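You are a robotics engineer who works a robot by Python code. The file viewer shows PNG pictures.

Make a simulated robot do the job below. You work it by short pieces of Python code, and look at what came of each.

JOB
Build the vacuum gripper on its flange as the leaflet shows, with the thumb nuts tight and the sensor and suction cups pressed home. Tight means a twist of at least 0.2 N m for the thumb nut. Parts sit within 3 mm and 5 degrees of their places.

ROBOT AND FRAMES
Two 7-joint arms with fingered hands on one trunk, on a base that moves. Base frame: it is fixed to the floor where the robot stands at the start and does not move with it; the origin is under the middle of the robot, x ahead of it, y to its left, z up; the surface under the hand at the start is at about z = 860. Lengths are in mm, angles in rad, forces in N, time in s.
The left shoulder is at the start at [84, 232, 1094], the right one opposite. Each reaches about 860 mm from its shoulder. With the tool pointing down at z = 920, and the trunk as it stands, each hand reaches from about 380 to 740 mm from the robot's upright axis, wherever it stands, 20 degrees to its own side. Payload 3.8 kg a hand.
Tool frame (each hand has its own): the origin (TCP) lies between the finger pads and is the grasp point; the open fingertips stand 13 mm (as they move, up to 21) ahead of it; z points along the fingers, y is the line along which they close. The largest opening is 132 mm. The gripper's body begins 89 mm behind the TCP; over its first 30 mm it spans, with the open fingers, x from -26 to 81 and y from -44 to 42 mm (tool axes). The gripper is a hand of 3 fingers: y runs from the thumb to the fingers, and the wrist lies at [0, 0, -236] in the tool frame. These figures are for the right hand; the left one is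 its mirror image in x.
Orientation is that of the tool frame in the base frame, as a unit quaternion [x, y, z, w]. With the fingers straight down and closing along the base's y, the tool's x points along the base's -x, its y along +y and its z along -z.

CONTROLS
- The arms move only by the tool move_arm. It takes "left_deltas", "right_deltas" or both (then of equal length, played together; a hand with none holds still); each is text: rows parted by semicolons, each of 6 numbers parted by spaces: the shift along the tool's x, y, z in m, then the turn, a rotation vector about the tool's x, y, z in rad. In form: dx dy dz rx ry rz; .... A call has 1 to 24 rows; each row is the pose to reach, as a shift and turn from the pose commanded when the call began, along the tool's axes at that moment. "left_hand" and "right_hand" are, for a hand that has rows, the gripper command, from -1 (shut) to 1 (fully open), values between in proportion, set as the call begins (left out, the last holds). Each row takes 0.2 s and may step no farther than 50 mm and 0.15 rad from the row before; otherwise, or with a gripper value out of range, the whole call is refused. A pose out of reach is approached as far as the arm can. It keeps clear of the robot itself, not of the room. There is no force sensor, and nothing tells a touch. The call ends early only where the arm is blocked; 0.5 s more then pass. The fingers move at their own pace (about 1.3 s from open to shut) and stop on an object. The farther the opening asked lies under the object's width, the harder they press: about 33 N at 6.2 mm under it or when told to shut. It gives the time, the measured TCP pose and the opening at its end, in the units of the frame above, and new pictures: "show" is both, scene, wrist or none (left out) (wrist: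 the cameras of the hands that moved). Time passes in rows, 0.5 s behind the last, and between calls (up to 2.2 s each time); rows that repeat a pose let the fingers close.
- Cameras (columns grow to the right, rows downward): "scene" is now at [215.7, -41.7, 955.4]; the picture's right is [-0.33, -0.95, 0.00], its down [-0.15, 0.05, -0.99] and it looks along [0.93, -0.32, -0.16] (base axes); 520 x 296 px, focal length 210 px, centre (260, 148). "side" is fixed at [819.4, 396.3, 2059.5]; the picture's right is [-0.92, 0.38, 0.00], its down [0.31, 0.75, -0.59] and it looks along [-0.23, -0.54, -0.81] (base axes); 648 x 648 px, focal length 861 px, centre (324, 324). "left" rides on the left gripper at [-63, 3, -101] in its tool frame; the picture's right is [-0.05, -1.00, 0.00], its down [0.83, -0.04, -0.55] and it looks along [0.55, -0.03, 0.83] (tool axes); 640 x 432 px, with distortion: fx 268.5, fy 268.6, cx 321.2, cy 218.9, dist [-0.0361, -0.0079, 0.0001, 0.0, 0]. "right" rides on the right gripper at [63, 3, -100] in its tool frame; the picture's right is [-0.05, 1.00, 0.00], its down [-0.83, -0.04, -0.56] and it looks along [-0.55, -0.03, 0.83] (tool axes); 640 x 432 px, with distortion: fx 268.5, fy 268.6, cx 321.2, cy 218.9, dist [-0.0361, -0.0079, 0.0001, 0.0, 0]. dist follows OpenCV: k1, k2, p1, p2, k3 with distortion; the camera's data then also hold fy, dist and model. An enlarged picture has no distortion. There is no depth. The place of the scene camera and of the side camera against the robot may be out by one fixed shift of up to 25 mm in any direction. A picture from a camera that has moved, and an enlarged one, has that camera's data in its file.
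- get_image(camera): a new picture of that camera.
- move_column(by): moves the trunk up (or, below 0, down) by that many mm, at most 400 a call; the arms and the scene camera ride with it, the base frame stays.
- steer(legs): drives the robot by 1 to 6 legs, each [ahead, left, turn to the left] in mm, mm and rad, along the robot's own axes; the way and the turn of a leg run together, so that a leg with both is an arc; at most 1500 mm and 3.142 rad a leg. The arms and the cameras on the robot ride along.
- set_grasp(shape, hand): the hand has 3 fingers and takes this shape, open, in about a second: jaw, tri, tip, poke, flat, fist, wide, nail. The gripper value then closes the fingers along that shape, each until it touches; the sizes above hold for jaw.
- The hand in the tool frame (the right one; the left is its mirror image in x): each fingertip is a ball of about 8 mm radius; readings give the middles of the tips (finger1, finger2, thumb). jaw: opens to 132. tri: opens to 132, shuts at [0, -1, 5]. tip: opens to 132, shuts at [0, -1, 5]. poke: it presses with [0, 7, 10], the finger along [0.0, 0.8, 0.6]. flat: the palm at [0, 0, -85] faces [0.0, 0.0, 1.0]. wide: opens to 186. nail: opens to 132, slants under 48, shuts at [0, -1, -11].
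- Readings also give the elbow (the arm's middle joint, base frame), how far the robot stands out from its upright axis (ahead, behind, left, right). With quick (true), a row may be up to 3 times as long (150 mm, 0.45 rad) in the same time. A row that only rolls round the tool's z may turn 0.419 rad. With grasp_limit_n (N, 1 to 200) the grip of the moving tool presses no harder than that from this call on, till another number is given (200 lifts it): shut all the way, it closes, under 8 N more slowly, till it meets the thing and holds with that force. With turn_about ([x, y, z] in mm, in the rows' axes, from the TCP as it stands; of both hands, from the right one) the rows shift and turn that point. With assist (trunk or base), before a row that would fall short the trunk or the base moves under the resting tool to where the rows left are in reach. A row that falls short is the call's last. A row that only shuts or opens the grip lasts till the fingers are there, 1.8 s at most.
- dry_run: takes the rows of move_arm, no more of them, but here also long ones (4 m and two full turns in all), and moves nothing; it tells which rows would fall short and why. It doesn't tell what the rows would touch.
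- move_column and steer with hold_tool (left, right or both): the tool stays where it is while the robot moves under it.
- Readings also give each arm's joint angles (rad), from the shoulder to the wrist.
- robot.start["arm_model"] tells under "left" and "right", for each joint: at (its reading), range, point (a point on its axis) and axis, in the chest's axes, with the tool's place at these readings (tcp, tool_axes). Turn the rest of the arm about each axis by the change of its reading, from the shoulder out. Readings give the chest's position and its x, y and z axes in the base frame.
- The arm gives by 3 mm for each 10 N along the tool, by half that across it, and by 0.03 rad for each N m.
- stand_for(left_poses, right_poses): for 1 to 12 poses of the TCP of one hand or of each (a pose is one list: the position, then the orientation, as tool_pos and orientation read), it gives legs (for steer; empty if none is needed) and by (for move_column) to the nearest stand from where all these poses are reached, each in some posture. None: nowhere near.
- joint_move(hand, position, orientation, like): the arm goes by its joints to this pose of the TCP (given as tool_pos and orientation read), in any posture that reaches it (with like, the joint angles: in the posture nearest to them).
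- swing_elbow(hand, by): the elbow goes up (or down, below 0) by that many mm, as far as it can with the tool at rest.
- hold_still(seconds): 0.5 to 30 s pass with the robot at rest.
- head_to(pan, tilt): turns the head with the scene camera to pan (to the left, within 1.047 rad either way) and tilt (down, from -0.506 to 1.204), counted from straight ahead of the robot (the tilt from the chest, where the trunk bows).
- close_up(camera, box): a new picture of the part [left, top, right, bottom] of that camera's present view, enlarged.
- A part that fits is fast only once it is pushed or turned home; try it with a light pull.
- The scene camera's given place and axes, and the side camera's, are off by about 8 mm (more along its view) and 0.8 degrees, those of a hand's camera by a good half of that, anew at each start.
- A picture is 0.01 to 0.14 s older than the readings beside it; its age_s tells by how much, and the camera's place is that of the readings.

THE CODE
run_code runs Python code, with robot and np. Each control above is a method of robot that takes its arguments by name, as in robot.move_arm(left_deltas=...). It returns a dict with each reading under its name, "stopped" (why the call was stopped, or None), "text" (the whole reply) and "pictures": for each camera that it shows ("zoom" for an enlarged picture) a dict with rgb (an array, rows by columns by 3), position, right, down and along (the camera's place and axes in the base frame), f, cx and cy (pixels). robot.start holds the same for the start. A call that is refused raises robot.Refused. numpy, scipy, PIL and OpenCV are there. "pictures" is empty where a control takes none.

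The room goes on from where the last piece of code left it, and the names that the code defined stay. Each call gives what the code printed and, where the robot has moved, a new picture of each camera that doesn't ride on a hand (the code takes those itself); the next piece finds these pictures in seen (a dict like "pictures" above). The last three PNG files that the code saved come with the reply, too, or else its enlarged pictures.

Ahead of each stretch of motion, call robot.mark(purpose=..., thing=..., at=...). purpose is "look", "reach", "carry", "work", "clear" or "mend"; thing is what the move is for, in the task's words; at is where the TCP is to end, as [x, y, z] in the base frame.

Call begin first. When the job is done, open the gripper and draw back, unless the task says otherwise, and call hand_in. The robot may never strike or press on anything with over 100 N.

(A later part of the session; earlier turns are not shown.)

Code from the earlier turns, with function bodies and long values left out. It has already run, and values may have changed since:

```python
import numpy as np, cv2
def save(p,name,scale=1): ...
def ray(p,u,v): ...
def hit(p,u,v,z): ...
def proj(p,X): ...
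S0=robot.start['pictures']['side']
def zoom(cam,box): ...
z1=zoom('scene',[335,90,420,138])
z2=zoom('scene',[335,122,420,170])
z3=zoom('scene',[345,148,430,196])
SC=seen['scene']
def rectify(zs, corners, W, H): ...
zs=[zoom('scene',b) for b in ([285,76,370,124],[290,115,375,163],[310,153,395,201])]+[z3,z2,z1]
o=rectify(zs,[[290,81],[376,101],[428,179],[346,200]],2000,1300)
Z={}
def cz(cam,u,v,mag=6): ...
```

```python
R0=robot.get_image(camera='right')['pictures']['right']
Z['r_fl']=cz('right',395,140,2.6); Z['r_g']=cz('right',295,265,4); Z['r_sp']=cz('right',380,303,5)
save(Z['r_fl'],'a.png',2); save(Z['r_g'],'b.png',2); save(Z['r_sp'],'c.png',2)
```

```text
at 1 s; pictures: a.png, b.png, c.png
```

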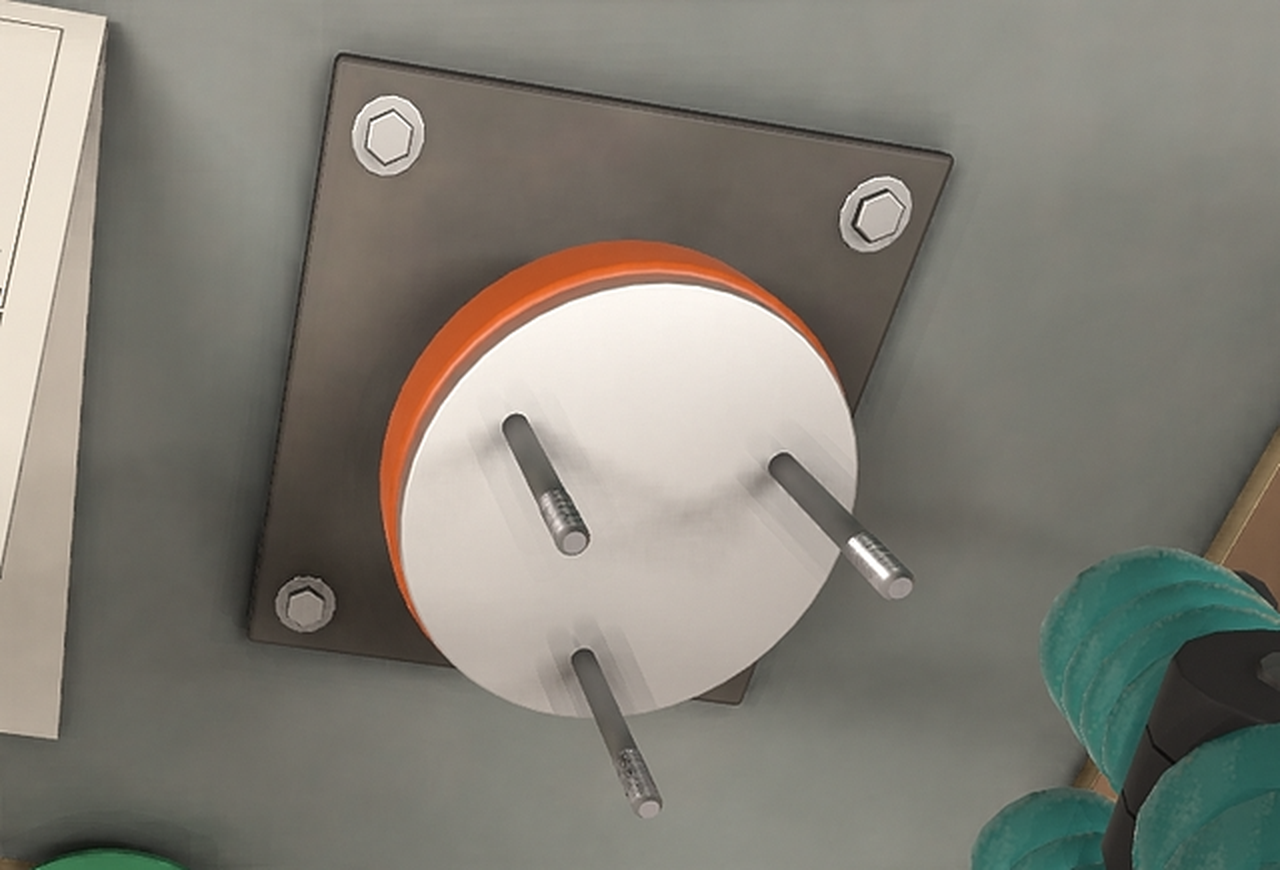

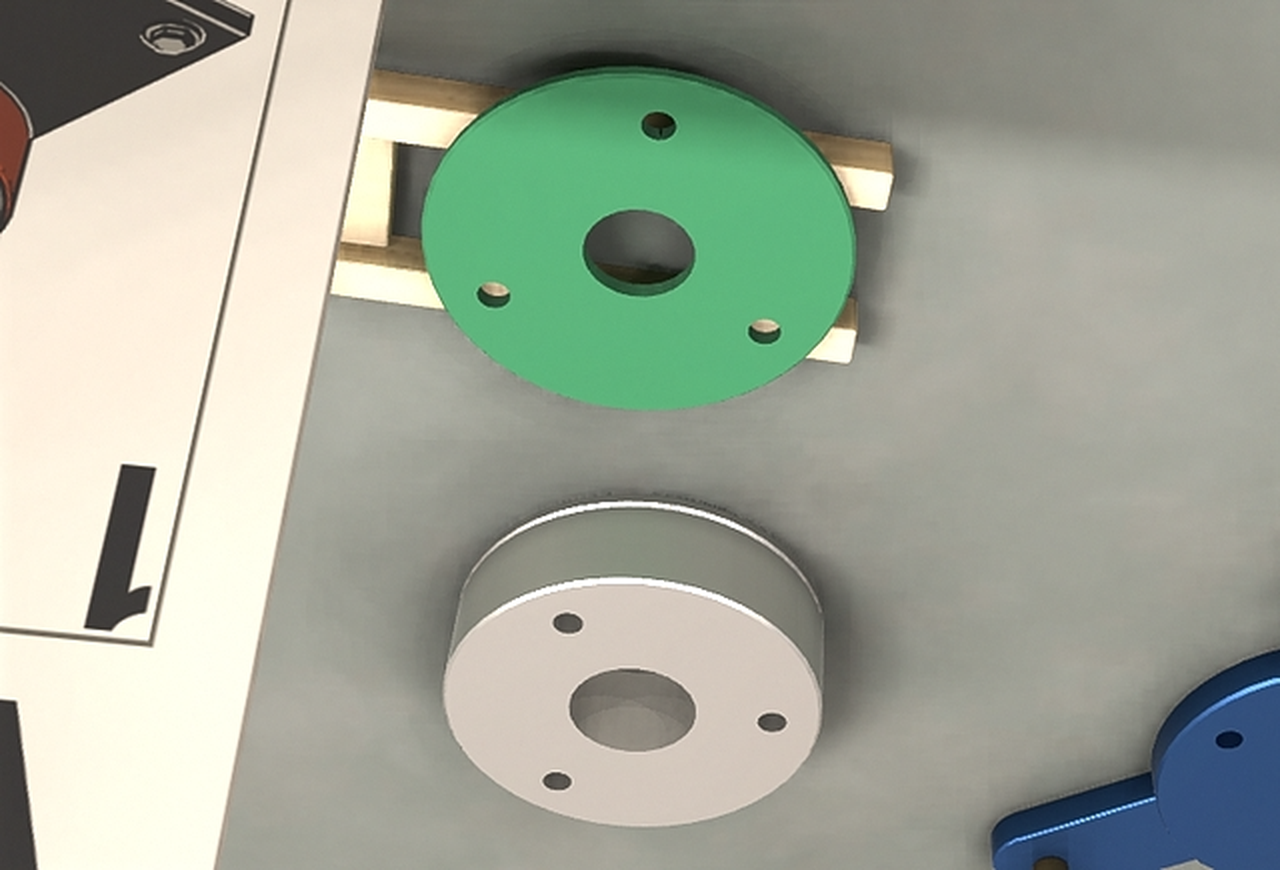

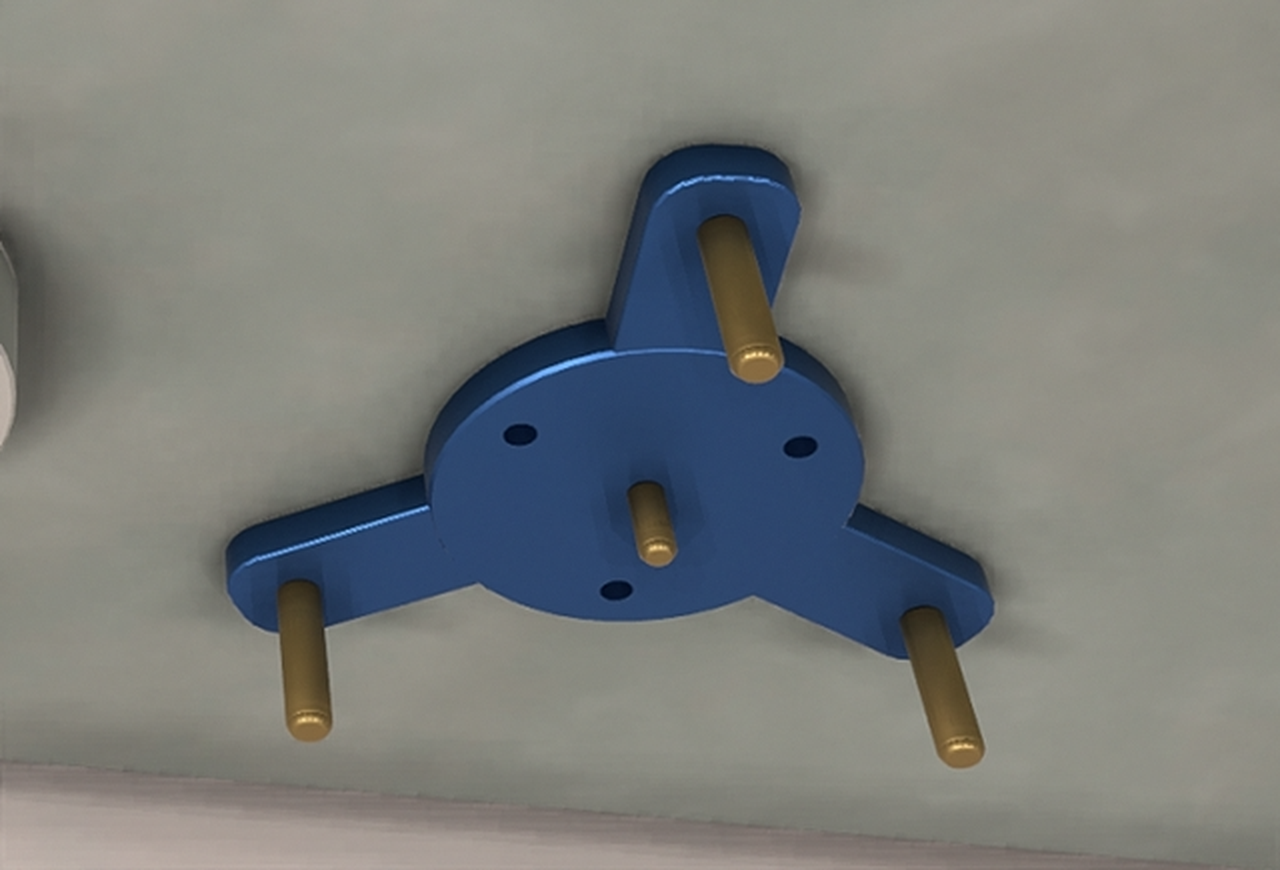

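```python
Z['c_fl']=cz('scene',268,172,2.6); Z['c_t1']=cz('scene',90,208,5); Z['c_t2']=cz('scene',80,250,4); Z['c_sp']=cz('scene',165,178,6); Z['c_t3']=cz('scene',40,200,6);  Z['c_b']=cz('scene',235,178,6)
save(Z['c_fl'],'a.png',2.4); save(np.vstack([Z['c_t1']['rgb'],Z['c_t2']['rgb']]),'b.png',2.4); save(np.vstack([Z['c_sp']['rgb'],Z['c_t3']['rgb'],Z['c_b']['rgb']]),'c.png',2.)
```

```text
at 1 s; pictures: a.png, b.png, c.png
```

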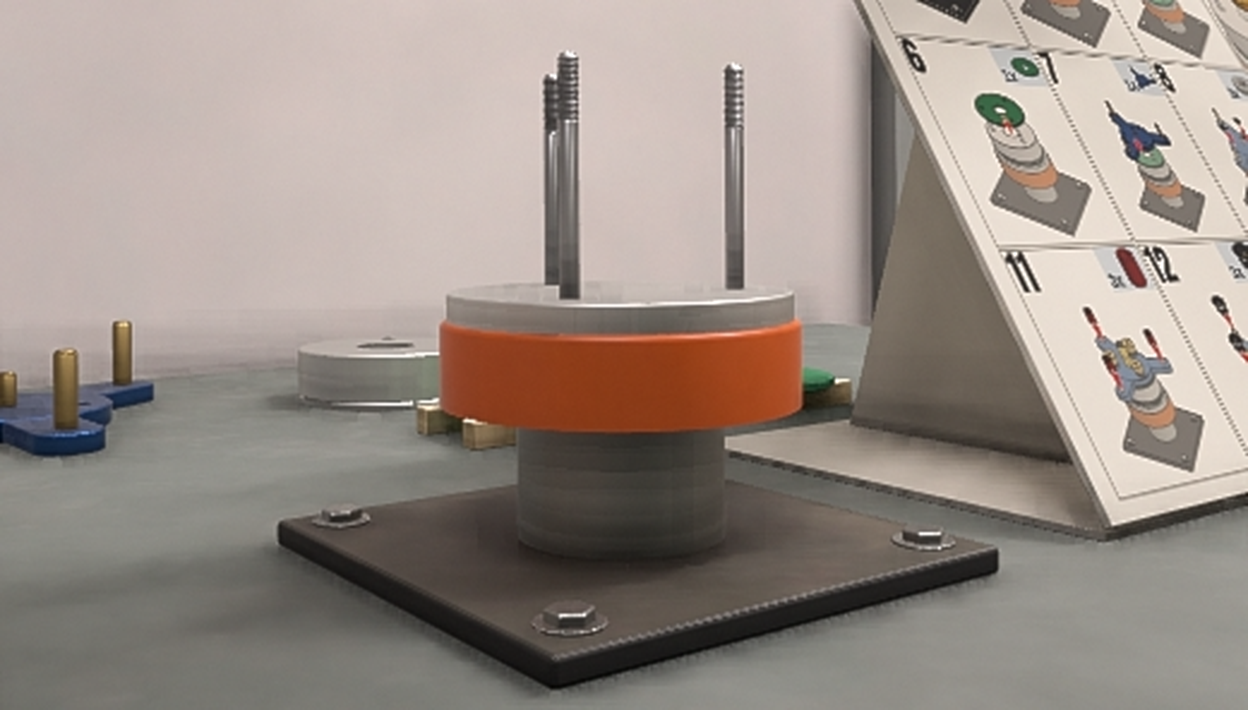

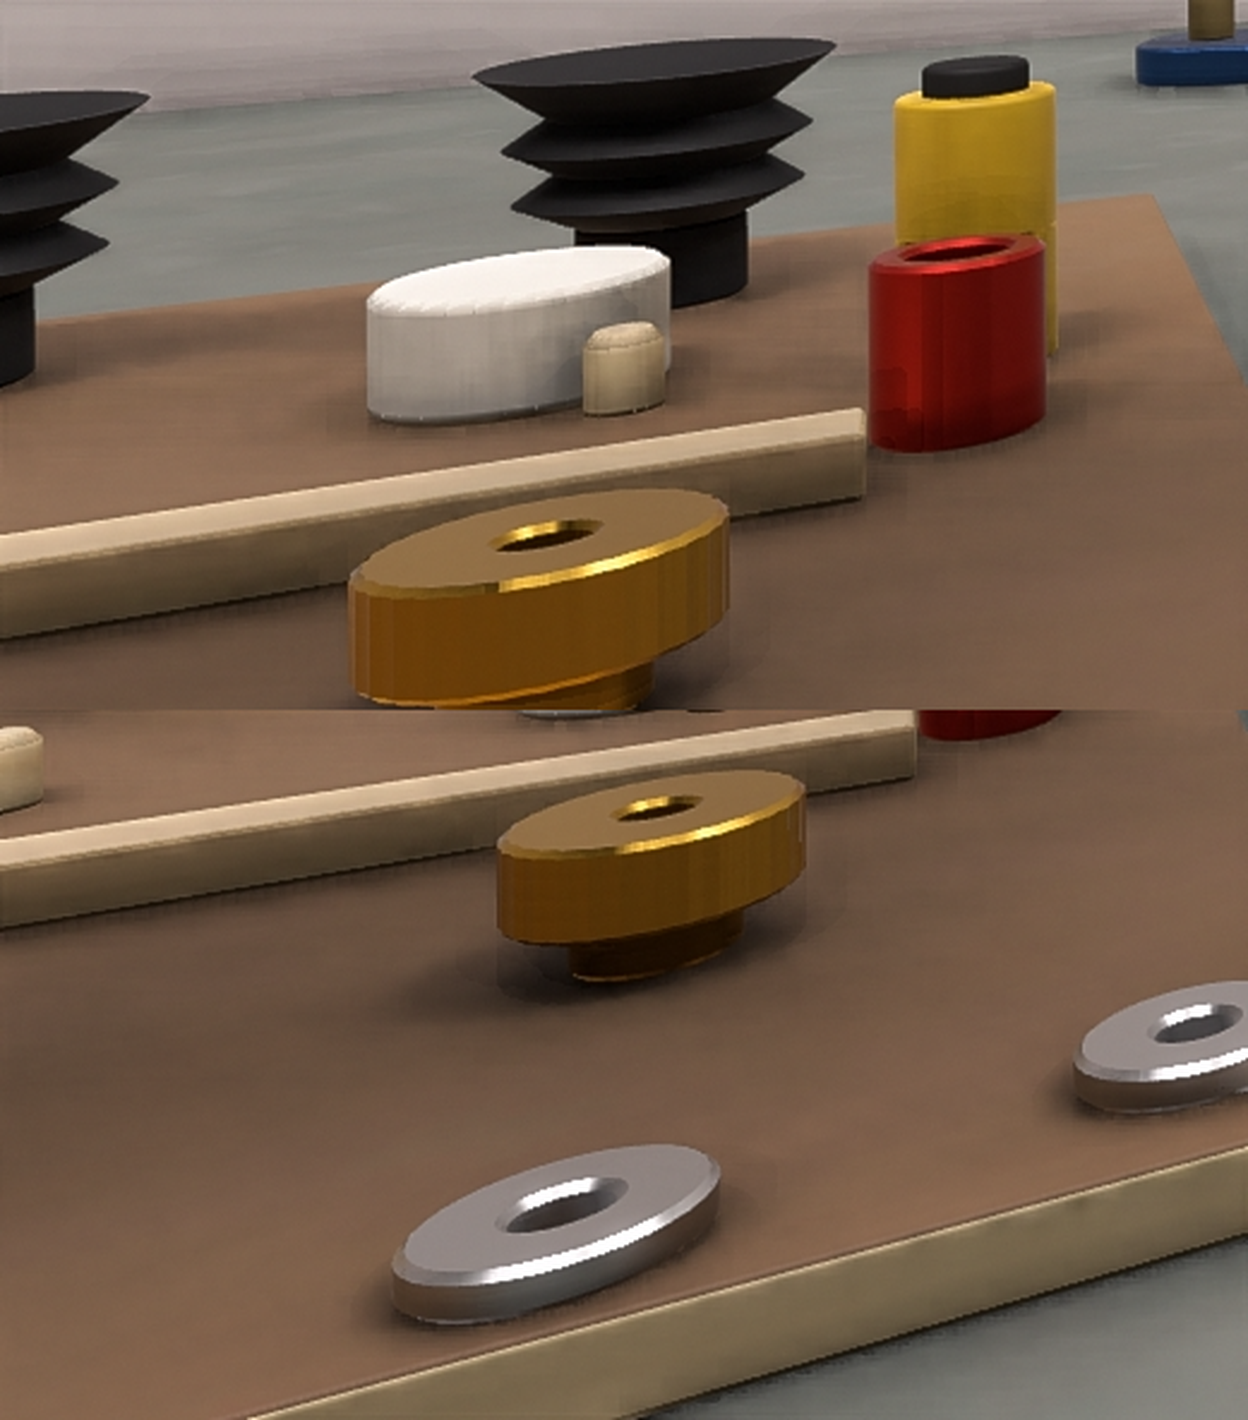

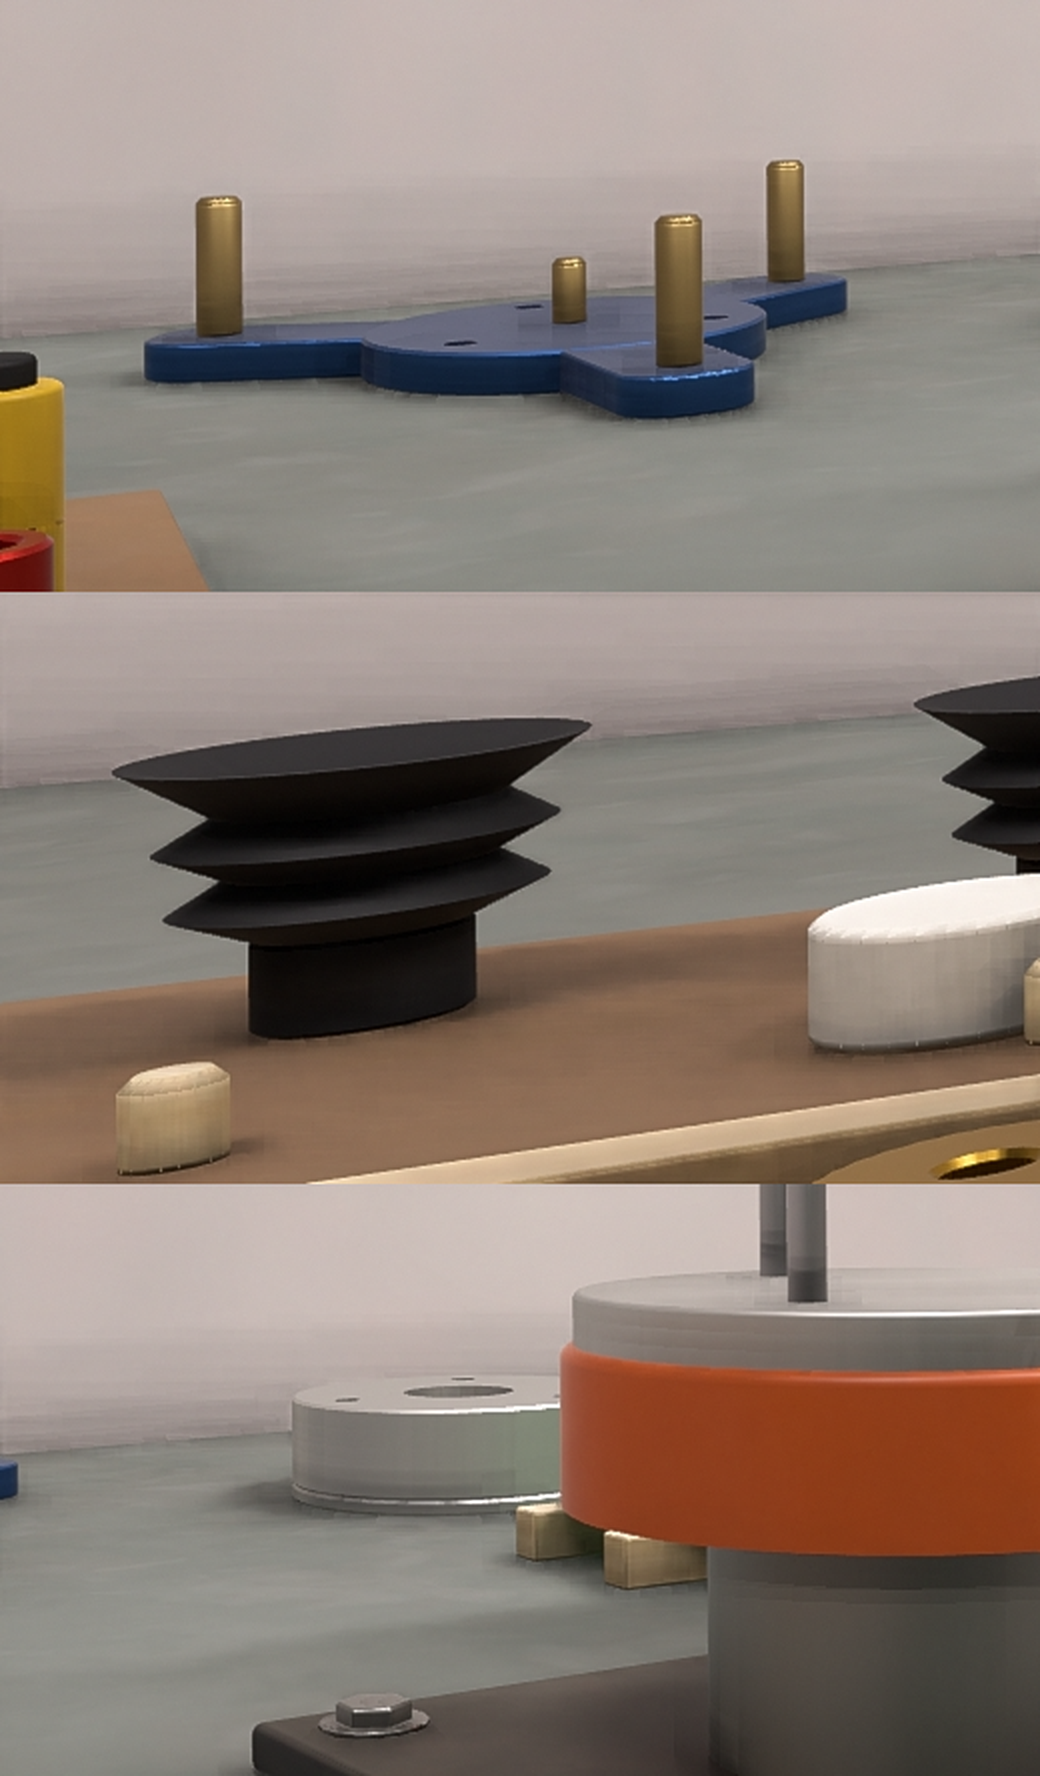

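```python
Z['s_t1']=cz('side',325,470,6); Z['s_t2']=cz('side',425,460,6); Z['s_t3']=cz('side',345,552,6); Z['s_t4']=cz('side',450,535,6)
Z['r_t1']=cz('right',580,130,4); Z['r_t2']=cz('right',590,205,6)
save(np.vstack([np.hstack([Z['s_t1']['rgb'],Z['s_t2']['rgb']]),np.hstack([Z['s_t3']['rgb'],Z['s_t4']['rgb']])]),'a.png',1.5)
save(Z['r_t1'],'b.png',2); save(Z['r_t2'],'c.png',2)
```

```text
at 1 s; pictures: a.png, b.png, c.png
```

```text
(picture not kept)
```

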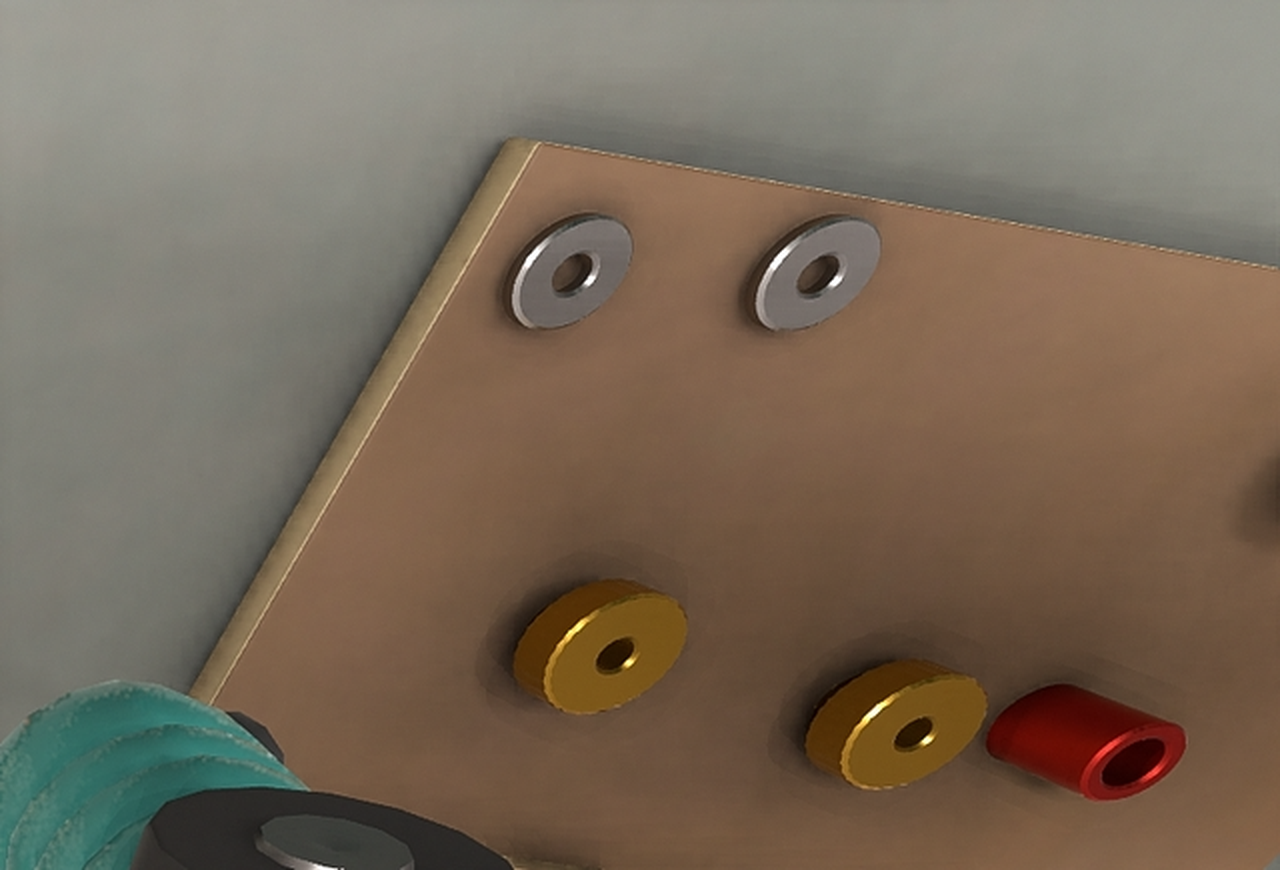

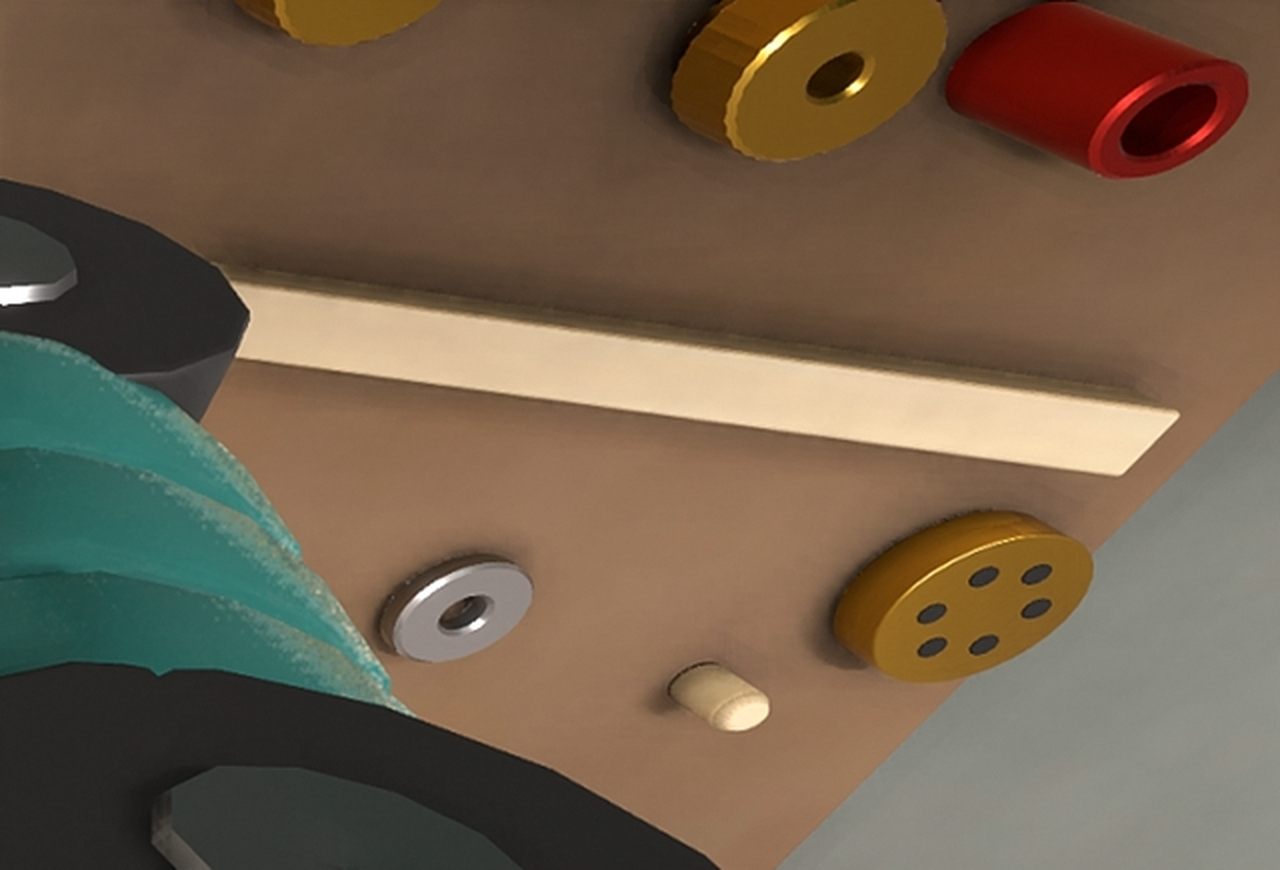

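```python
from scipy.spatial.transform import Rotation as Rot
from scipy.optimize import least_squares
from scipy import ndimage as ndi
np.set_printoptions(suppress=True,precision=2,linewidth=160)
st=robot.start
def camR(p):
    M=np.array([p['right'],p['down'],p['along']]).T; U,_,V=np.linalg.svd(M); return U@V
# nominal camera in the tool frame (from the start readings)
TC={}
for h in ('right','left'):
    Rt=Rot.from_quat(st[h+'_orientation']).as_matrix(); p=st['pictures'][h]
    TC[h]=(Rt.T@camR(p), Rt.T@(p['position']-np.array(st[h+'_tool_pos'])))
    print(h,TC[h][0].T.round(4).tolist(),TC[h][1])
def toolpose_from_cam(p,h='right'):
    R=camR(p)@TC[h][0].T; return np.array(p['position'])-R@TC[h][1],R
CAL={'right':np.zeros(6),'left':np.zeros(6),'side':np.zeros(6),'scene0':np.zeros(6)}
T0=toolpose_from_cam(R0)
for k,z in Z.items():
    z['cam']={'s':'side','r':'right','c':'scene0'}[k[0]]
    if k[0]=='r': z['T']=T0; z['vid']='v0'
VN={}   # per-view small pose corrections (base frame)
def corr(p,cal=None,vn=None):
    """picture dict with the calibrated place and axes"""
    c=(cal or CAL)[p['cam']]; q=dict(p); W=Rot.from_rotvec(c[3:]).as_matrix(); t=c[:3]
    if 'T' in p:
        Rt=p['T'][1]; W=Rt@W@Rt.T; t=Rt@t
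    pos=p['position']+t
    e=(VN if vn is None else vn).get(p.get('vid'))
    if e is not None:
        E=Rot.from_rotvec(e[3:]).as_matrix(); pos=p['T'][0]+e[:3]+E@(pos-p['T'][0]); W=E@W
    q['position']=pos; M=W@camR(p); q['right'],q['down'],q['along']=M.T
    return q
def circ(p,uv,z,r,tol=0.25,sign=0,arc=None,n=90,chan=None,ret=False):
    """fit a level circle near pixel uv (radius r mm, height z); gives the centre pixel, centre xyz, radius, rms"""
    q=corr(p); C=hit(q,uv[0],uv[1],z)
    im=p['rgb'].astype(np.float32) if chan is None else chan(p['rgb'].astype(np.float32))[...,None]
    im=ndi.gaussian_filter(im,(0.7,0.7,0))
    a=np.linspace(0,2*np.pi,n,endpoint=False) if arc is None else np.radians(np.concatenate([np.linspace(a0,a1,n//len(arc)) for a0,a1 in arc]))
    for it,t in enumerate([tol,tol*0.6,tol*0.4]):
        s=np.linspace(r-t,r+t,41)
        P=C+np.stack([np.outer(np.cos(a),s),np.outer(np.sin(a),s),np.zeros((len(a),len(s)))],-1)
        w=proj(q,P.reshape(-1,3)).reshape(len(a),len(s),2)-0.5
        val=np.stack([ndi.map_coordinates(im[...,k],[w[...,1],w[...,0]],order=1,mode='nearest') for k in range(im.shape[2])],-1)
        g=np.gradient(ndi.gaussian_filter1d(val,1.5,axis=1,mode='nearest'),axis=1)
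        g=np.linalg.norm(g,axis=2) if sign==0 else sign*g.sum(2)
        j=g.argmax(1); ok=(j>0)&(j<len(s)-1)
        if ok.sum()<6: break
        rr=s[j][ok]; aa=a[ok]; pts=C[:2]+np.c_[rr*np.cos(aa),rr*np.sin(aa)]
        f=least_squares(lambda x:np.linalg.norm(pts-x[:2],axis=1)-x[2],[C[0],C[1],r],loss='cauchy',f_scale=max(0.05,t*0.1))
        C=np.array([f.x[0],f.x[1],z]); r=f.x[2]; res=np.median(np.abs(f.fun))
    return proj(q,C),C,r,res
OBS=[]
def ob(name,key,uv,s=1.,off=(0,0),sig=1.):
    OBS.append(dict(n=name,p=Z[key] if isinstance(key,str) else key,uv=(np.array(uv,float)-off)/s,sig=sig))
for n,uv in dict(At=(740,56),Ab=(720,335),Bt=(443,266),Bb=(433,542),Ct=(839,371),Cb=(814,643),b1=(178,527),b2=(340,1150),b3=(1114,1013)).items(): ob(n,'s_fl',uv,2)
for n,uv in dict(At=(575,542),Ab=(514,426),Ct=(899,588),Cb=(780,465),Bt=(649,808),Bb=(582,660),b4=(390,137),b3=(882,216),b1=(305,608)).items(): ob(n,'r_fl',uv,2)
for n,uv in dict(Ct=(568,52),Bt=(551,74),At=(733,64),Cb=(569,296),Ab=(735,288),b3=(570,607),b2=(342,510),b4=(924,530)).items(): ob(n,'c_fl',uv,2.4)
for n,uv in dict(g1a=(894,861),g1b=(552,761),g1c=(594,1052),g1=(680,890),g2a=(799,297),g2b=(474,205),g2c=(511,472),g2=(595,324)).items(): ob(n,'s_g',uv,2)
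for n,uv in dict(g1a=(659,126),g1b=(494,295),g1c=(765,331),g1=(639,253),ma=(567,623),mb=(557,781),mc=(772,722),m=(633,710)).items(): ob(n,'r_g',uv,2)
for n,uv in dict(ma=(627,337),mb=(317,392),mc=(505,577),m=(483,435)).items(): ob(n,'s_body',uv,1.5)
for n,uv in dict(pa=(1785,261),pb=(1103,117),pc=(1218,731),p0=(1383,409),ha=(1455,303),hb=(1219,494),hc=(1510,557)).items(): ob(n,'s_sp',uv,1.5,(972,0))
for n,uv in dict(pa=(757,368),pb=(310,730),pc=(962,756),p0=(658,557),ha=(520,434),hb=(616,590),hc=(800,447)).items(): ob(n,'r_sp',uv,2)
for n,uv in dict(pa=(679,216),pb=(785,162),pc=(219,198),p0=(569,259),ha=(715,317),hb=(529,307),hc=(460,343)).items(): ob(n,'c_sp',uv,2)
for n,uv in dict(m=(459,1391),mc=(347,1400),mb=(463,1379)).items(): ob(n,'c_b',uv,2,(0,1184))
k=1.5*1932/1944
for n,uv in dict(sen=(613,198),sl1=(809,223),cup1=(261,479),fil=(566,535),peg2=(743,881)).items(): ob(n,'s_t1',uv,k)
for n,uv in dict(w1=(1633,149),w2=(1743,370),n1=(1356,412),n2=(1433,810)).items(): ob(n,'s_t2',uv,k,(966,0))
for n,uv in dict(cup2=(171,1130),cup3=(266,1580),w3=(648,1250),peg3=(670,1551),val=(853,1674)).items(): ob(n,'s_t3',uv,k,(0,966))
for n,uv in dict(sl2=(1297,1328),sl3=(1638,1643),n3=(1671,1364)).items(): ob(n,'s_t4',uv,k,(966,966))
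for n,uv in dict(w1=(576,273),w2=(823,274),n1=(618,657),n2=(916,735),sl2=(1135,762)).items(): ob(n,'r_t1',uv,2)
for n,uv in dict(w3=(466,612),peg3=(745,713),val=(984,610)).items(): ob(n,'r_t2',uv,2)
for n,uv in dict(cup1=(654,63),sen=(975,63),sl1=(958,249),fil=(519,275),n1=(547,535)).items(): ob(n,'c_t1',uv,2.4,sig=1.5)
for n,uv in dict(w2=(562,1204),w1=(1196,1022)).items(): ob(n,'c_t2',uv,2.4,(0,710),sig=1.5)
for n,uv in dict(cup2=(352,749),peg2=(175,1072)).items(): ob(n,'c_t3',uv,2,(0,592),sig=2)
PT={}
LEVEL=[['At','Bt','Ct'],['Ab','Bb','Cb'],['b1','b2','b3','b4'],['g1','g1a','g1b','g1c','g2','g2a','g2b','g2c'],['m','ma','mb','mc'],['pa','pb','pc'],['ha','hb','hc'],['w1','w2','w3'],['n1','n2','n3'],['sl1','sl2','sl3'],['cup1','cup2','cup3'],['peg2','peg3']]
VERT=[('At','Ab'),('Bt','Bb'),('Ct','Cb')]
EXTRA=[]
def bundle(verbose=True,vsig=(0.3,0.001)):
    names=sorted({o['n'] for o in OBS}); cams=sorted({o['p']['cam'] for o in OBS}); vids=sorted({o['p']['vid'] for o in OBS if 'vid' in o['p']})
    for o in OBS:
        if o['n'] not in PT: PT[o['n']]=hit(corr(o['p']),*o['uv'],890)
    x0=np.concatenate([CAL[c] for c in cams]+[VN.get(v,np.zeros(6)) for v in vids]+[PT[n] for n in names])
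    nc=len(cams)*6; nv=len(vids)*6
    groups={}
    for o in OBS: groups.setdefault(id(o['p']),[]).append(o)
    def unpack(x):
        return ({c:x[6*i:6*i+6] for i,c in enumerate(cams)},{v:x[nc+6*i:nc+6*i+6] for i,v in enumerate(vids)},{n:x[nc+nv+3*i:nc+nv+3*i+3] for i,n in enumerate(names)})
    def f(x):
        cal,vn,pt=unpack(x); r=[]
        for g in groups.values():
            q=corr(g[0]['p'],cal,vn); X=np.array([pt[o['n']] for o in g])
            r.append(((np.atleast_2d(proj(q,X))-np.array([o['uv'] for o in g]))/np.array([[o['sig']] for o in g])).ravel())
        for c in cams:
            r.append(cal[c]/([3]*3+[0.006]*3 if c in('right','left') else [15]*3+[0.012]*3))
        for v in vids: r.append(vn[v]/([vsig[0]]*3+[vsig[1]]*3))
        for L in LEVEL:
            zz=np.array([pt[n][2] for n in L if n in pt]); 
            if len(zz): r.append((zz-zz.mean())/0.05)
        for a,b in VERT:
            if a in pt and b in pt: r.append((pt[a]-pt[b])[:2]/0.1)
        for e in EXTRA: r.append(np.atleast_1d(e(cal,pt)))
        return np.concatenate(r)
    s=least_squares(f,x0,loss='soft_l1',f_scale=2,x_scale='jac',max_nfev=40)
    cal,vn,pt=unpack(s.x); CAL.update(cal); VN.update(vn); PT.update(pt)
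    cov=np.linalg.pinv(s.jac.T@s.jac); sd=np.sqrt(np.diag(cov))
    if verbose:
        for i,c in enumerate(cams): print(c,CAL[c][:3],np.degrees(CAL[c][3:]),'sd',sd[6*i:6*i+3],np.degrees(sd[6*i+3:6*i+6]))
        for v in vids: print(v,VN[v][:3],VN[v][3:]*1000)
        res=[(o['n'],o['p']['cam'],(proj(corr(o['p']),PT[o['n']])-o['uv']).round(1),o['sig']) for o in OBS]
        print('rms',np.sqrt(np.mean([(r[2]/r[3])**2 for r in res])),[r[:3] for r in res if np.abs(r[2]).max()>2*r[3]])
bundle()
for n in sorted(PT): print(n,PT[n].round(1))
```

```text
right [[-0.0543, 0.9985, 0.0004], [-0.8311, -0.045, -0.5543], [-0.5534, -0.0304, 0.8323]] [  62.19    3.72 -100.9 ]
left [[-0.053, -0.9986, 0.0013], [0.8305, -0.0448, -0.5552], [0.5545, -0.0283, 0.8317]] [ -61.5     4.19 -101.82]
right [-1.25 -5.17 -5.62] [ 0.13 -0.35  0.54] sd [3.01 4.38 4.5 ] [0.28 0.34 0.35]
scene0 [-10.19   7.75   8.7 ] [-0.13  2.18 -0.83] sd [4.5  5.99 6.92] [0.34 0.53 0.39]
side [-0.34 -0.2   0.71] [-0.01  0.02 -0.01] sd [10.55 11.53 11.75] [0.36 0.44 0.36]
v0 [-0.26 -0.79  0.42] [ 0.22 -0.25 -0.  ]
rms 43.852077649860576 [('At', 'side', array([-12.2, 105.5])), ('Ab', 'side', array([ -2.4, -31.6])), ('Bt', 'side', array([ -0.1, 109.4])), ('Bb', 'side', array([  5.3, -25.2])), ('Ct', 'side', array([ -8.2, 110.7])), ('Cb', 'side', array([  3.9, -22.9])), ('b1', 'side', array([ 0.5, -4.3])), ('b3', 'side', array([  5.2, -12.5])), ('At', 'right', array([-159.2, -131.2])), ('Ab', 'right', array([-128.6,  -73.7])), ('Ct', 'right', array([-185.8, -137.7])), ('Cb', 'right', array([-126.7,  -76.5])), ('Bt', 'right', array([-145.3, -151.3])), ('Bb', 'right', array([-111.1,  -78. ])), ('b3', 'right', array([ 1.3, 11.8])), ('b1', 'right', array([ 8.5, 18. ])), ('Ct', 'scene0', array([ 72.4, 193.1])), ('Bt', 'scene0',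 array([ 63.6, 163.3])), ('At', 'scene0', array([ 68.6, 176.4])), ('Cb', 'scene0', array([71.9, 93.2])), ('Ab', 'scene0', array([67.7, 84.6])), ('b3', 'scene0', array([-3.5, -5.2])), ('b2', 'scene0', array([-10.7, -10.5])), ('g1a', 'side', array([ 0.7, -4.6])), ('g1b', 'side', array([ 0.6, -4.1])), ('g1c', 'side', array([ 0.5, -3.5])), ('g1', 'side', array([ 0.6, -4.1])), ('g1a', 'right', array([ 6.6, 19.2])), ('g1b', 'right', array([ 8.2, 19.8])), ('g1c', 'right', array([ 8.7, 18.4])), ('g1', 'right', array([ 8. , 19.3])), ('mc', 'right', array([-2.1, -2. ])), ('pa', 'side', array([-0.6, 26.3])), ('pb', 'side', array([-0.6, 21.5])), ('pc', 'side', array([-0.3, 18.9])), ('ha', 'side', array([  0.4, -22.8])), ('hb', 'side', array([  0.3, -18.5])), ('hc', 'side', array([  0.3, -22.1])), ('pa', 'right', array([-16. , -34.7])), ('pb', 'right', array([ -9.5, -31.7])), ('pc', 'right', array([-16.3, -35.1])), ('p0', 'right', array([-0.5, -4.5])), ('ha', 'right', array([ 9.8, 24.7])), ('hb', 'right', array([15.4, 24.7])), ('hc', 'right', array([12.5, 23.2])), ('pa', 'scene0', array([ 0.2, 28.4])), ('pb', 'scene0', array([ 0.7, 15.3])), ('pc', 'scene0', array([ 1.1, 14.2])), ('p0', 'scene0', array([ -3. , -11.3])), ('ha', 'scene0', array([ -6.3, -38.4])), ('hb', 'scene0', array([-10. , -41.9])), ('hc', 'scene0', array([ -6.1, -42.5])), ('mb', 'scene0', array([-2. , -2.3])), ('sl1', 'side', array([-0.2,  2.7])), ('w1', 'side', array([ 1.6, -8.1])), ('w2', 'side', array([ 1.2, -6.4])), ('n1', 'side', array([-0.3,  6.5])), ('n2', 'side', array([-0. ,  2.1])), ('cup2', 'side', array([0.2, 2.1])), ('sl2', 'side', array([-0. ,  2.1])), ('w1', 'right', array([ 1.1, 12.6])), ('w2', 'right', array([ 1.9, 12.2])), ('n1', 'right', array([-14.7,  -1.9])), ('n2', 'right', array([-16.8,  -5.3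])), ('sl2', 'right', array([-34. , -14.9])), ('w3', 'right', array([17.9, 14.5])), ('peg3', 'right', array([2.1, 1.5])), ('cup1', 'scene0', array([32.2, 43.9])), ('sen', 'scene0', array([4.6, 6.7])), ('sl1', 'scene0', array([14.4, 26.9])), ('n1', 'scene0', array([ 1.3, 20.4])), ('w2', 'scene0', array([ -1.1, -18.8])), ('w1', 'scene0', array([ -2.2, -13.4])), ('cup2', 'scene0', array([41.9, 56.8])), ('peg2', 'scene0', array([ -9.1, -27.4]))]
Ab [ 375.  -446.8  889.8]
At [ 375.  -446.9  891. ]
Bb [ 432.5 -422.9  889.8]
Bt [ 432.5 -423.4  891. ]
Cb [ 386.7 -381.4  889.8]
Ct [ 386.6 -381.4  891. ]
b1 [ 472.7 -434.2  889.4]
b2 [ 495.9 -315.8  889.5]
b3 [ 375.5 -297.2  889.4]
b4 [ 347.  -414.2  889.5]
cup1 [ 627.3 -156.7  890.6]
cup2 [641.5 -81.9 890.6]
cup3 [655.8  -7.4 890.6]
fil [ 583.8 -128.4  889.4]
g1 [ 595.7 -503.6  889.8]
g1a [ 562.6 -496.4  889.8]
g1b [ 605.8 -536.   889.8]
g1c [ 618.7 -478.4  889.8]
g2 [ 570.1 -618.9  889.8]
g2a [ 537.1 -611.6  889.8]
g2b [ 580.  -651.5  889.8]
g2c [ 593.2 -594.   889.8]
ha [ 766.1 -372.4  888.8]
hb [ 820.3 -347.1  888.8]
hc [ 772.8 -313.7  888.8]
m [ 727.7 -525.   890.3]
ma [ 695.8 -536.8  890.3]
mb [ 753.9 -547.1  890.2]
mc [ 733.4 -491.2  890.3]
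n1 [ 456.8 -116.1  890.6]
n2 [476.7 -46.8 890.5]
n3 [428.1  21.5 890.5]
p0 [ 788.1 -347.1  889.3]
pa [ 709.7 -339.6  891.1]
pb [ 822.3 -424.1  891. ]
pc [ 837.4 -285.1  891. ]
peg2 [581.2 -61.4 889.5]
peg3 [595.4  12.  889.5]
sen [ 556.8 -172.4  913. ]
sl1 [ 523.  -165.5  890.5]
sl2 [481.   -6.6 890.5]
sl3 [455.1  60.5 890.5]
val [577.1  40.4 887.6]
w1 [ 386.8 -148.   888.7]
w2 [ 389.7 -101.9  888.7]
w3 [578.  -35.1 888.7]
at 1 s; pictures: none, as the robot has not moved
```

```python
def bundle(verbose=True,vsig=(0.3,0.001),robust=True):
    names=sorted({o['n'] for o in OBS}); cams=sorted({o['p']['cam'] for o in OBS}); vids=sorted({o['p']['vid'] for o in OBS if 'vid' in o['p']})
    for o in OBS:
        if o['n'] not in PT: PT[o['n']]=hit(corr(o['p']),*o['uv'],890)
    x0=np.concatenate([CAL[c] for c in cams]+[VN.get(v,np.zeros(6)) for v in vids]+[PT[n] for n in names])
    nc=len(cams)*6; nv=len(vids)*6
    groups={}
    for o in OBS: groups.setdefault(id(o['p']),[]).append(o); o['w']=1.
    def unpack(x):
        return ({c:x[6*i:6*i+6] for i,c in enumerate(cams)},{v:x[nc+6*i:nc+6*i+6] for i,v in enumerate(vids)},{n:x[nc+nv+3*i:nc+nv+3*i+3] for i,n in enumerate(names)})
    cache={}
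    def f(x):
        cal,vn,pt=unpack(x); r=[]
        for gi,g in groups.items():
            p=g[0]['p']; X=np.array([pt[o['n']] for o in g])
            key=(cal[p['cam']].tobytes(),vn[p['vid']].tobytes() if 'vid' in p else 0,X.tobytes())
            if (gi,key) not in cache:
                q=corr(p,cal,vn); cache[(gi,key)]=((np.atleast_2d(proj(q,X))-np.array([o['uv'] for o in g]))/np.array([[o['sig']/o['w']] for o in g])).ravel()
            r.append(cache[(gi,key)])
        for c in cams:
            r.append(cal[c]/([3]*3+[0.006]*3 if c in('right','left') else [15]*3+[0.012]*3))
        for v in vids: r.append(vn[v]/([vsig[0]]*3+[vsig[1]]*3))
        for L in LEVEL:
            zz=np.array([pt[n][2] for n in L if n in pt]); 
            if len(zz): r.append((zz-zz.mean())/0.05)
        for a,b in VERT:
            if a in pt and b in pt: r.append((pt[a]-pt[b])[:2]/0.1)
        for e in EXTRA: r.append(np.atleast_1d(e(cal,pt)))
        return np.concatenate(r)
    x=x0.copy()
    for it in range(8):
        cache.clear(); r0=f(x); J=np.empty((len(r0),len(x)))
        for i in range(len(x)):
            y=x.copy(); y[i]+=1e-5; J[:,i]=(f(y)-r0)/1e-5
        H=J.T@J+1e-6*np.eye(len(x)); dx=-np.linalg.solve(H,J.T@r0); x=x+dx
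        cal,vn,pt=unpack(x)
        if robust and it>=2:
            for o in OBS:
                e=np.linalg.norm(proj(corr(o['p'],cal,vn),pt[o['n']])-o['uv'])/o['sig']; o['w']=1/np.sqrt(1+(e/2.5)**2)
        if it>=3 and np.abs(dx).max()<0.02: break
    CAL.update(cal); VN.update(vn); PT.update(pt)
    sd=np.sqrt(np.diag(np.linalg.inv(H)))
    global PSD; PSD={n:sd[nc+nv+3*i:nc+nv+3*i+3] for i,n in enumerate(names)}
    if verbose:
        for i,c in enumerate(cams): print(c,CAL[c][:3],np.degrees(CAL[c][3:]),'sd',sd[6*i:6*i+3],np.degrees(sd[6*i+3:6*i+6]))
        for v in vids: print(v,VN[v][:3],VN[v][3:]*1000)
        res=[(o['n'],o['p']['cam'],o['p'].get('vid'),(proj(corr(o['p']),PT[o['n']])-o['uv']).round(1).tolist(),o['sig']) for o in OBS]
        print('rms',np.sqrt(np.mean([(np.array(r[3])/r[4])**2 for r in res])),[r[:4] for r in res if np.abs(r[3]).max()>2*r[4]][:15])
for c in CAL: CAL[c]=np.zeros(6)
VN.clear()
import time; t=time.time(); bundle(); print(time.time()-t)
for n in sorted(PT): print(n,PT[n].round(1),end='; ')
```

```text
right [-0.91 -0.12 -0.19] [ 0.3  -0.76 -0.05] sd [2.9  2.93 2.9 ] [0.1  0.1  0.27]
scene0 [-15.23   8.61  -6.54] [ 0.46 -0.28 -0.32] sd [3.73 4.64 4.37] [0.1  0.08 0.27]
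side [-7.48 -5.55  1.74] [ 0.4  -0.17 -0.16] sd [7.52 9.72 9.76] [0.11 0.12 0.27]
v0 [ 0.01 -0.    0.  ] [-0.15 -0.36  0.02]
rms 0.2923686607020044 []
0.981734037399292
Ab [ 397.1 -387.8  945. ]; At [ 397.1 -387.8 1009.9]; Bb [ 452.4 -368.8  945. ]; Bt [ 452.4 -368.8 1009.9]; Cb [ 408.4 -330.3  945. ]; Ct [ 408.4 -330.3 1009.9]; b1 [ 466.7 -431.9  879. ]; b2 [ 489.5 -314.9  879. ]; b3 [ 372.1 -292.2  879. ]; b4 [ 349.2 -409.1  879. ]; cup1 [ 626.3 -142.3  911.4]; cup2 [640.4 -69.1 911.4]; cup3 [654.6   3.9 911.4]; fil [ 580.3 -122.3  891.8]; g1 [ 590.7 -498.9  883.2]; g1a [ 557.8 -491.2  883.2]; g1b [ 600.8 -531.1  883.2]; g1c [ 613.7 -474.   883.2]; g2 [ 564.2 -614.9  883.2]; g2a [ 531.3 -607.5  883.2]; g2b [ 574.1 -647.3  883.2]; g2c [ 587.3 -590.2  883.2]; ha [ 762.9 -366.1  877.5]; hb [ 816.8 -342.6  877.5]; hc [ 769.7 -307.9  877.5]; m [ 722.7 -513.6  895.1]; ma [ 691.  -525.4  895.1]; mb [ 748.7 -535.5  895.1]; mc [ 728.5 -480.4  895.1]; n1 [ 453.2 -111.3  892.6]; n2 [473.7 -41.4 892.6]; n3 [425.4  27.1 892.6]; p0 [ 783.1 -338.9  893.1]; pa [ 703.8 -330.1  909.9]; pb [ 814.7 -411.7  909.9]; pc [ 830.3 -274.8  909.9]; peg2 [576.8 -57.4 886.4]; peg3 [590.9  15.7 886.4]; sen [ 553.5 -165.6  915.9]; sl1 [ 520.9 -156.8  898.3]; sl2 [479.5   0.4 898.3]; sl3 [454.1  67.3 898.3]; val [572.6  44.  884.7]; w1 [ 382.2 -143.6  880.6]; w2 [384.7 -98.  880.6]; w3 [572.5 -33.  880.6];
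at 1 s; pictures: none, as the robot has not moved
```

```python
def tag(p,cam,T=None,vid=None):
    p['cam']=cam
    if T is not None: p['T']=T; p['vid']=vid
    return p
def tri(*obs):
    A=np.zeros((3,3)); b=np.zeros(3)
    for p,uv in obs:
        o,d=ray(corr(p),*uv); M=np.eye(3)-np.outer(d,d); A+=M; b+=M@o
    X=np.linalg.solve(A,b); return X
za=tag(zoom('side',[250,0,400,270]),'side'); zb=tag(zoom('scene',[285,75,435,205]),'scene0')
for n,a,b in [('TL',(412,617),(200,28)),('TR',(255,40),(595,120)),('BL',(717,950),(458,565))]:
    print(n,tri((za,np.array(a)/1.5),(zb,np.array(b)/2)))
S0=tag(S0,'side')
for uv in [(420,232),(585,648),(283,280),(249,125),(65,138),(82,640)]: print(uv,hit(corr(S0),*uv,868))
def cfit(key,n,r,tol=1.0,**kw):
    p=Z[key]; X=PT[n] if isinstance(n,str) else n
    uv,C,rr,res=circ(p,proj(corr(p),X),X[2],r,tol,**kw); print(key,n,C,'r %.2f res %.2f'%(rr,res)); return C,rr
cfit('s_g','g1',44,2); cfit('s_g','g1',11.5,1); cfit('s_g','g1a',3.3,.8); cfit('r_g','g1',44,2); cfit('r_g','g1a',3.3,.8)
cfit('s_body','m',43,2); cfit('s_body','m',14.5,1.5); cfit('s_body','ma',3.3,.8)
cfit('s_sp',np.r_[PT['p0'][:2],PT['ha'][2]],44,2.5); cfit('s_sp','ha',3.3,.8)
cfit('s_t3','val',14,1.5); cfit('s_t1','fil',13.5,1.5); cfit('s_t2','w1',9,1); cfit('s_t2','w1',3.6,.8); cfit('s_t2','n1',12,1); cfit('s_t2','n1',3.6,.8)
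cfit('s_t4','sl2',8,1); cfit('s_t4','sl2',5.5,1); cfit('s_t3','cup3',20,2); cfit('s_t1','sen',5.5,1)
F=(PT['Ab']+PT['Bb']+PT['Cb'])/3; cfit('s_fl',F,50,3); cfit('r_fl',F,50,3); cfit('r_fl','At',1.8,.5)
def quat(psi,tilt=None):
    return Rot.from_matrix(Rz(psi)).as_quat()
def Rz(psi): return Rot.from_euler('z',psi,degrees=True).as_matrix()@np.diag([-1.,1,-1])
def P7(p,psi): return [float(v) for v in list(p)+list(quat(psi))]
big=[P7([591,-499,878],77),P7([564,-615,878],77),P7([723,-514,880],77),P7([783,-339,872],77),P7([419,-362,1040],77),P7([419,-362,950],135)]
for nm,L in dict(big=big,all=big+[P7([654,4,900],90),P7([454,67,890],90),P7([382,-143,880],90)]).items():
    try: r=robot.stand_for(right_poses=L); print(nm,r['text'])
    except Exception as e: print(e)
```

```text
TL [ 469.73 -502.11 1130.94]
TR [ 388.34 -911.82 1130.51]
BL [ 322.99 -474.03  872.73]
(420, 232) [ 235.74 -524.69  868.  ]
(585, 648) [364.2  229.86 868.  ]
(283, 280) [ 510.33 -516.73  868.  ]
(249, 125) [ 428.13 -922.1   868.  ]
(65, 138) [  784.24 -1029.25   868.  ]
(82, 640) [985.04 -41.67 868.  ]
s_g g1 [ 590.46 -498.79  883.22] r 45.12 res 0.19
s_g g1 [ 590.73 -498.73  883.22] r 11.83 res 0.04
s_g g1a [ 557.77 -491.18  883.22] r 3.51 res 0.04
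r_g g1 [ 590.15 -498.63  883.22] r 45.59 res 0.08
r_g g1a [ 557.88 -491.26  883.22] r 3.49 res 0.06
s_body m [ 722.69 -513.71  895.05] r 44.91 res 0.04
s_body m [ 722.71 -513.7   895.05] r 15.29 res 0.04
s_body ma [ 690.96 -525.29  895.05] r 3.50 res 0.04
s_sp [ 783.08 -338.87  877.47] [ 783.   -338.83  877.47] r 45.00 res 0.10
s_sp ha [ 763.07 -365.9   877.47] r 3.51 res 0.03
s_t3 val [572.56  44.04 884.73] r 14.31 res 0.04
s_t1 fil [ 580.42 -122.    891.83] r 14.67 res 0.04
s_t2 w1 [ 382.22 -143.45  880.56] r 9.30 res 0.04
s_t2 w1 [ 382.23 -143.43  880.56] r 3.99 res 0.04
s_t2 n1 [ 453.22 -111.12  892.56] r 12.15 res 0.07
s_t2 n1 [ 453.22 -111.14  892.56] r 3.96 res 0.03
s_t4 sl2 [479.48   0.44 898.27] r 8.26 res 0.02
s_t4 sl2 [479.47   0.42 898.27] r 6.01 res 0.02
s_t3 cup3 [654.63   3.8  911.44] r 20.83 res 0.04
s_t1 sen [ 553.21 -165.89  915.87] r 5.66 res 0.07
s_fl [ 419.31 -362.27  945.01] [ 419.3  -362.04  945.01] r 48.93 res 0.07
r_fl [ 419.31 -362.27  945.01] [ 419.38 -362.3   945.01] r 49.28 res 0.07
r_fl At [ 397.44 -387.56 1009.92] r 2.08 res 0.05
big legs: [[150.0, -75.0, 0.0]]
by: 0.0
all legs: [[75.0, -75.0, 0.0], [0.0, 0.0, 0.262]]
by: 0.0
at 1 s; pictures: scene, side, 036_zoom.png, 037_zoom.png
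```

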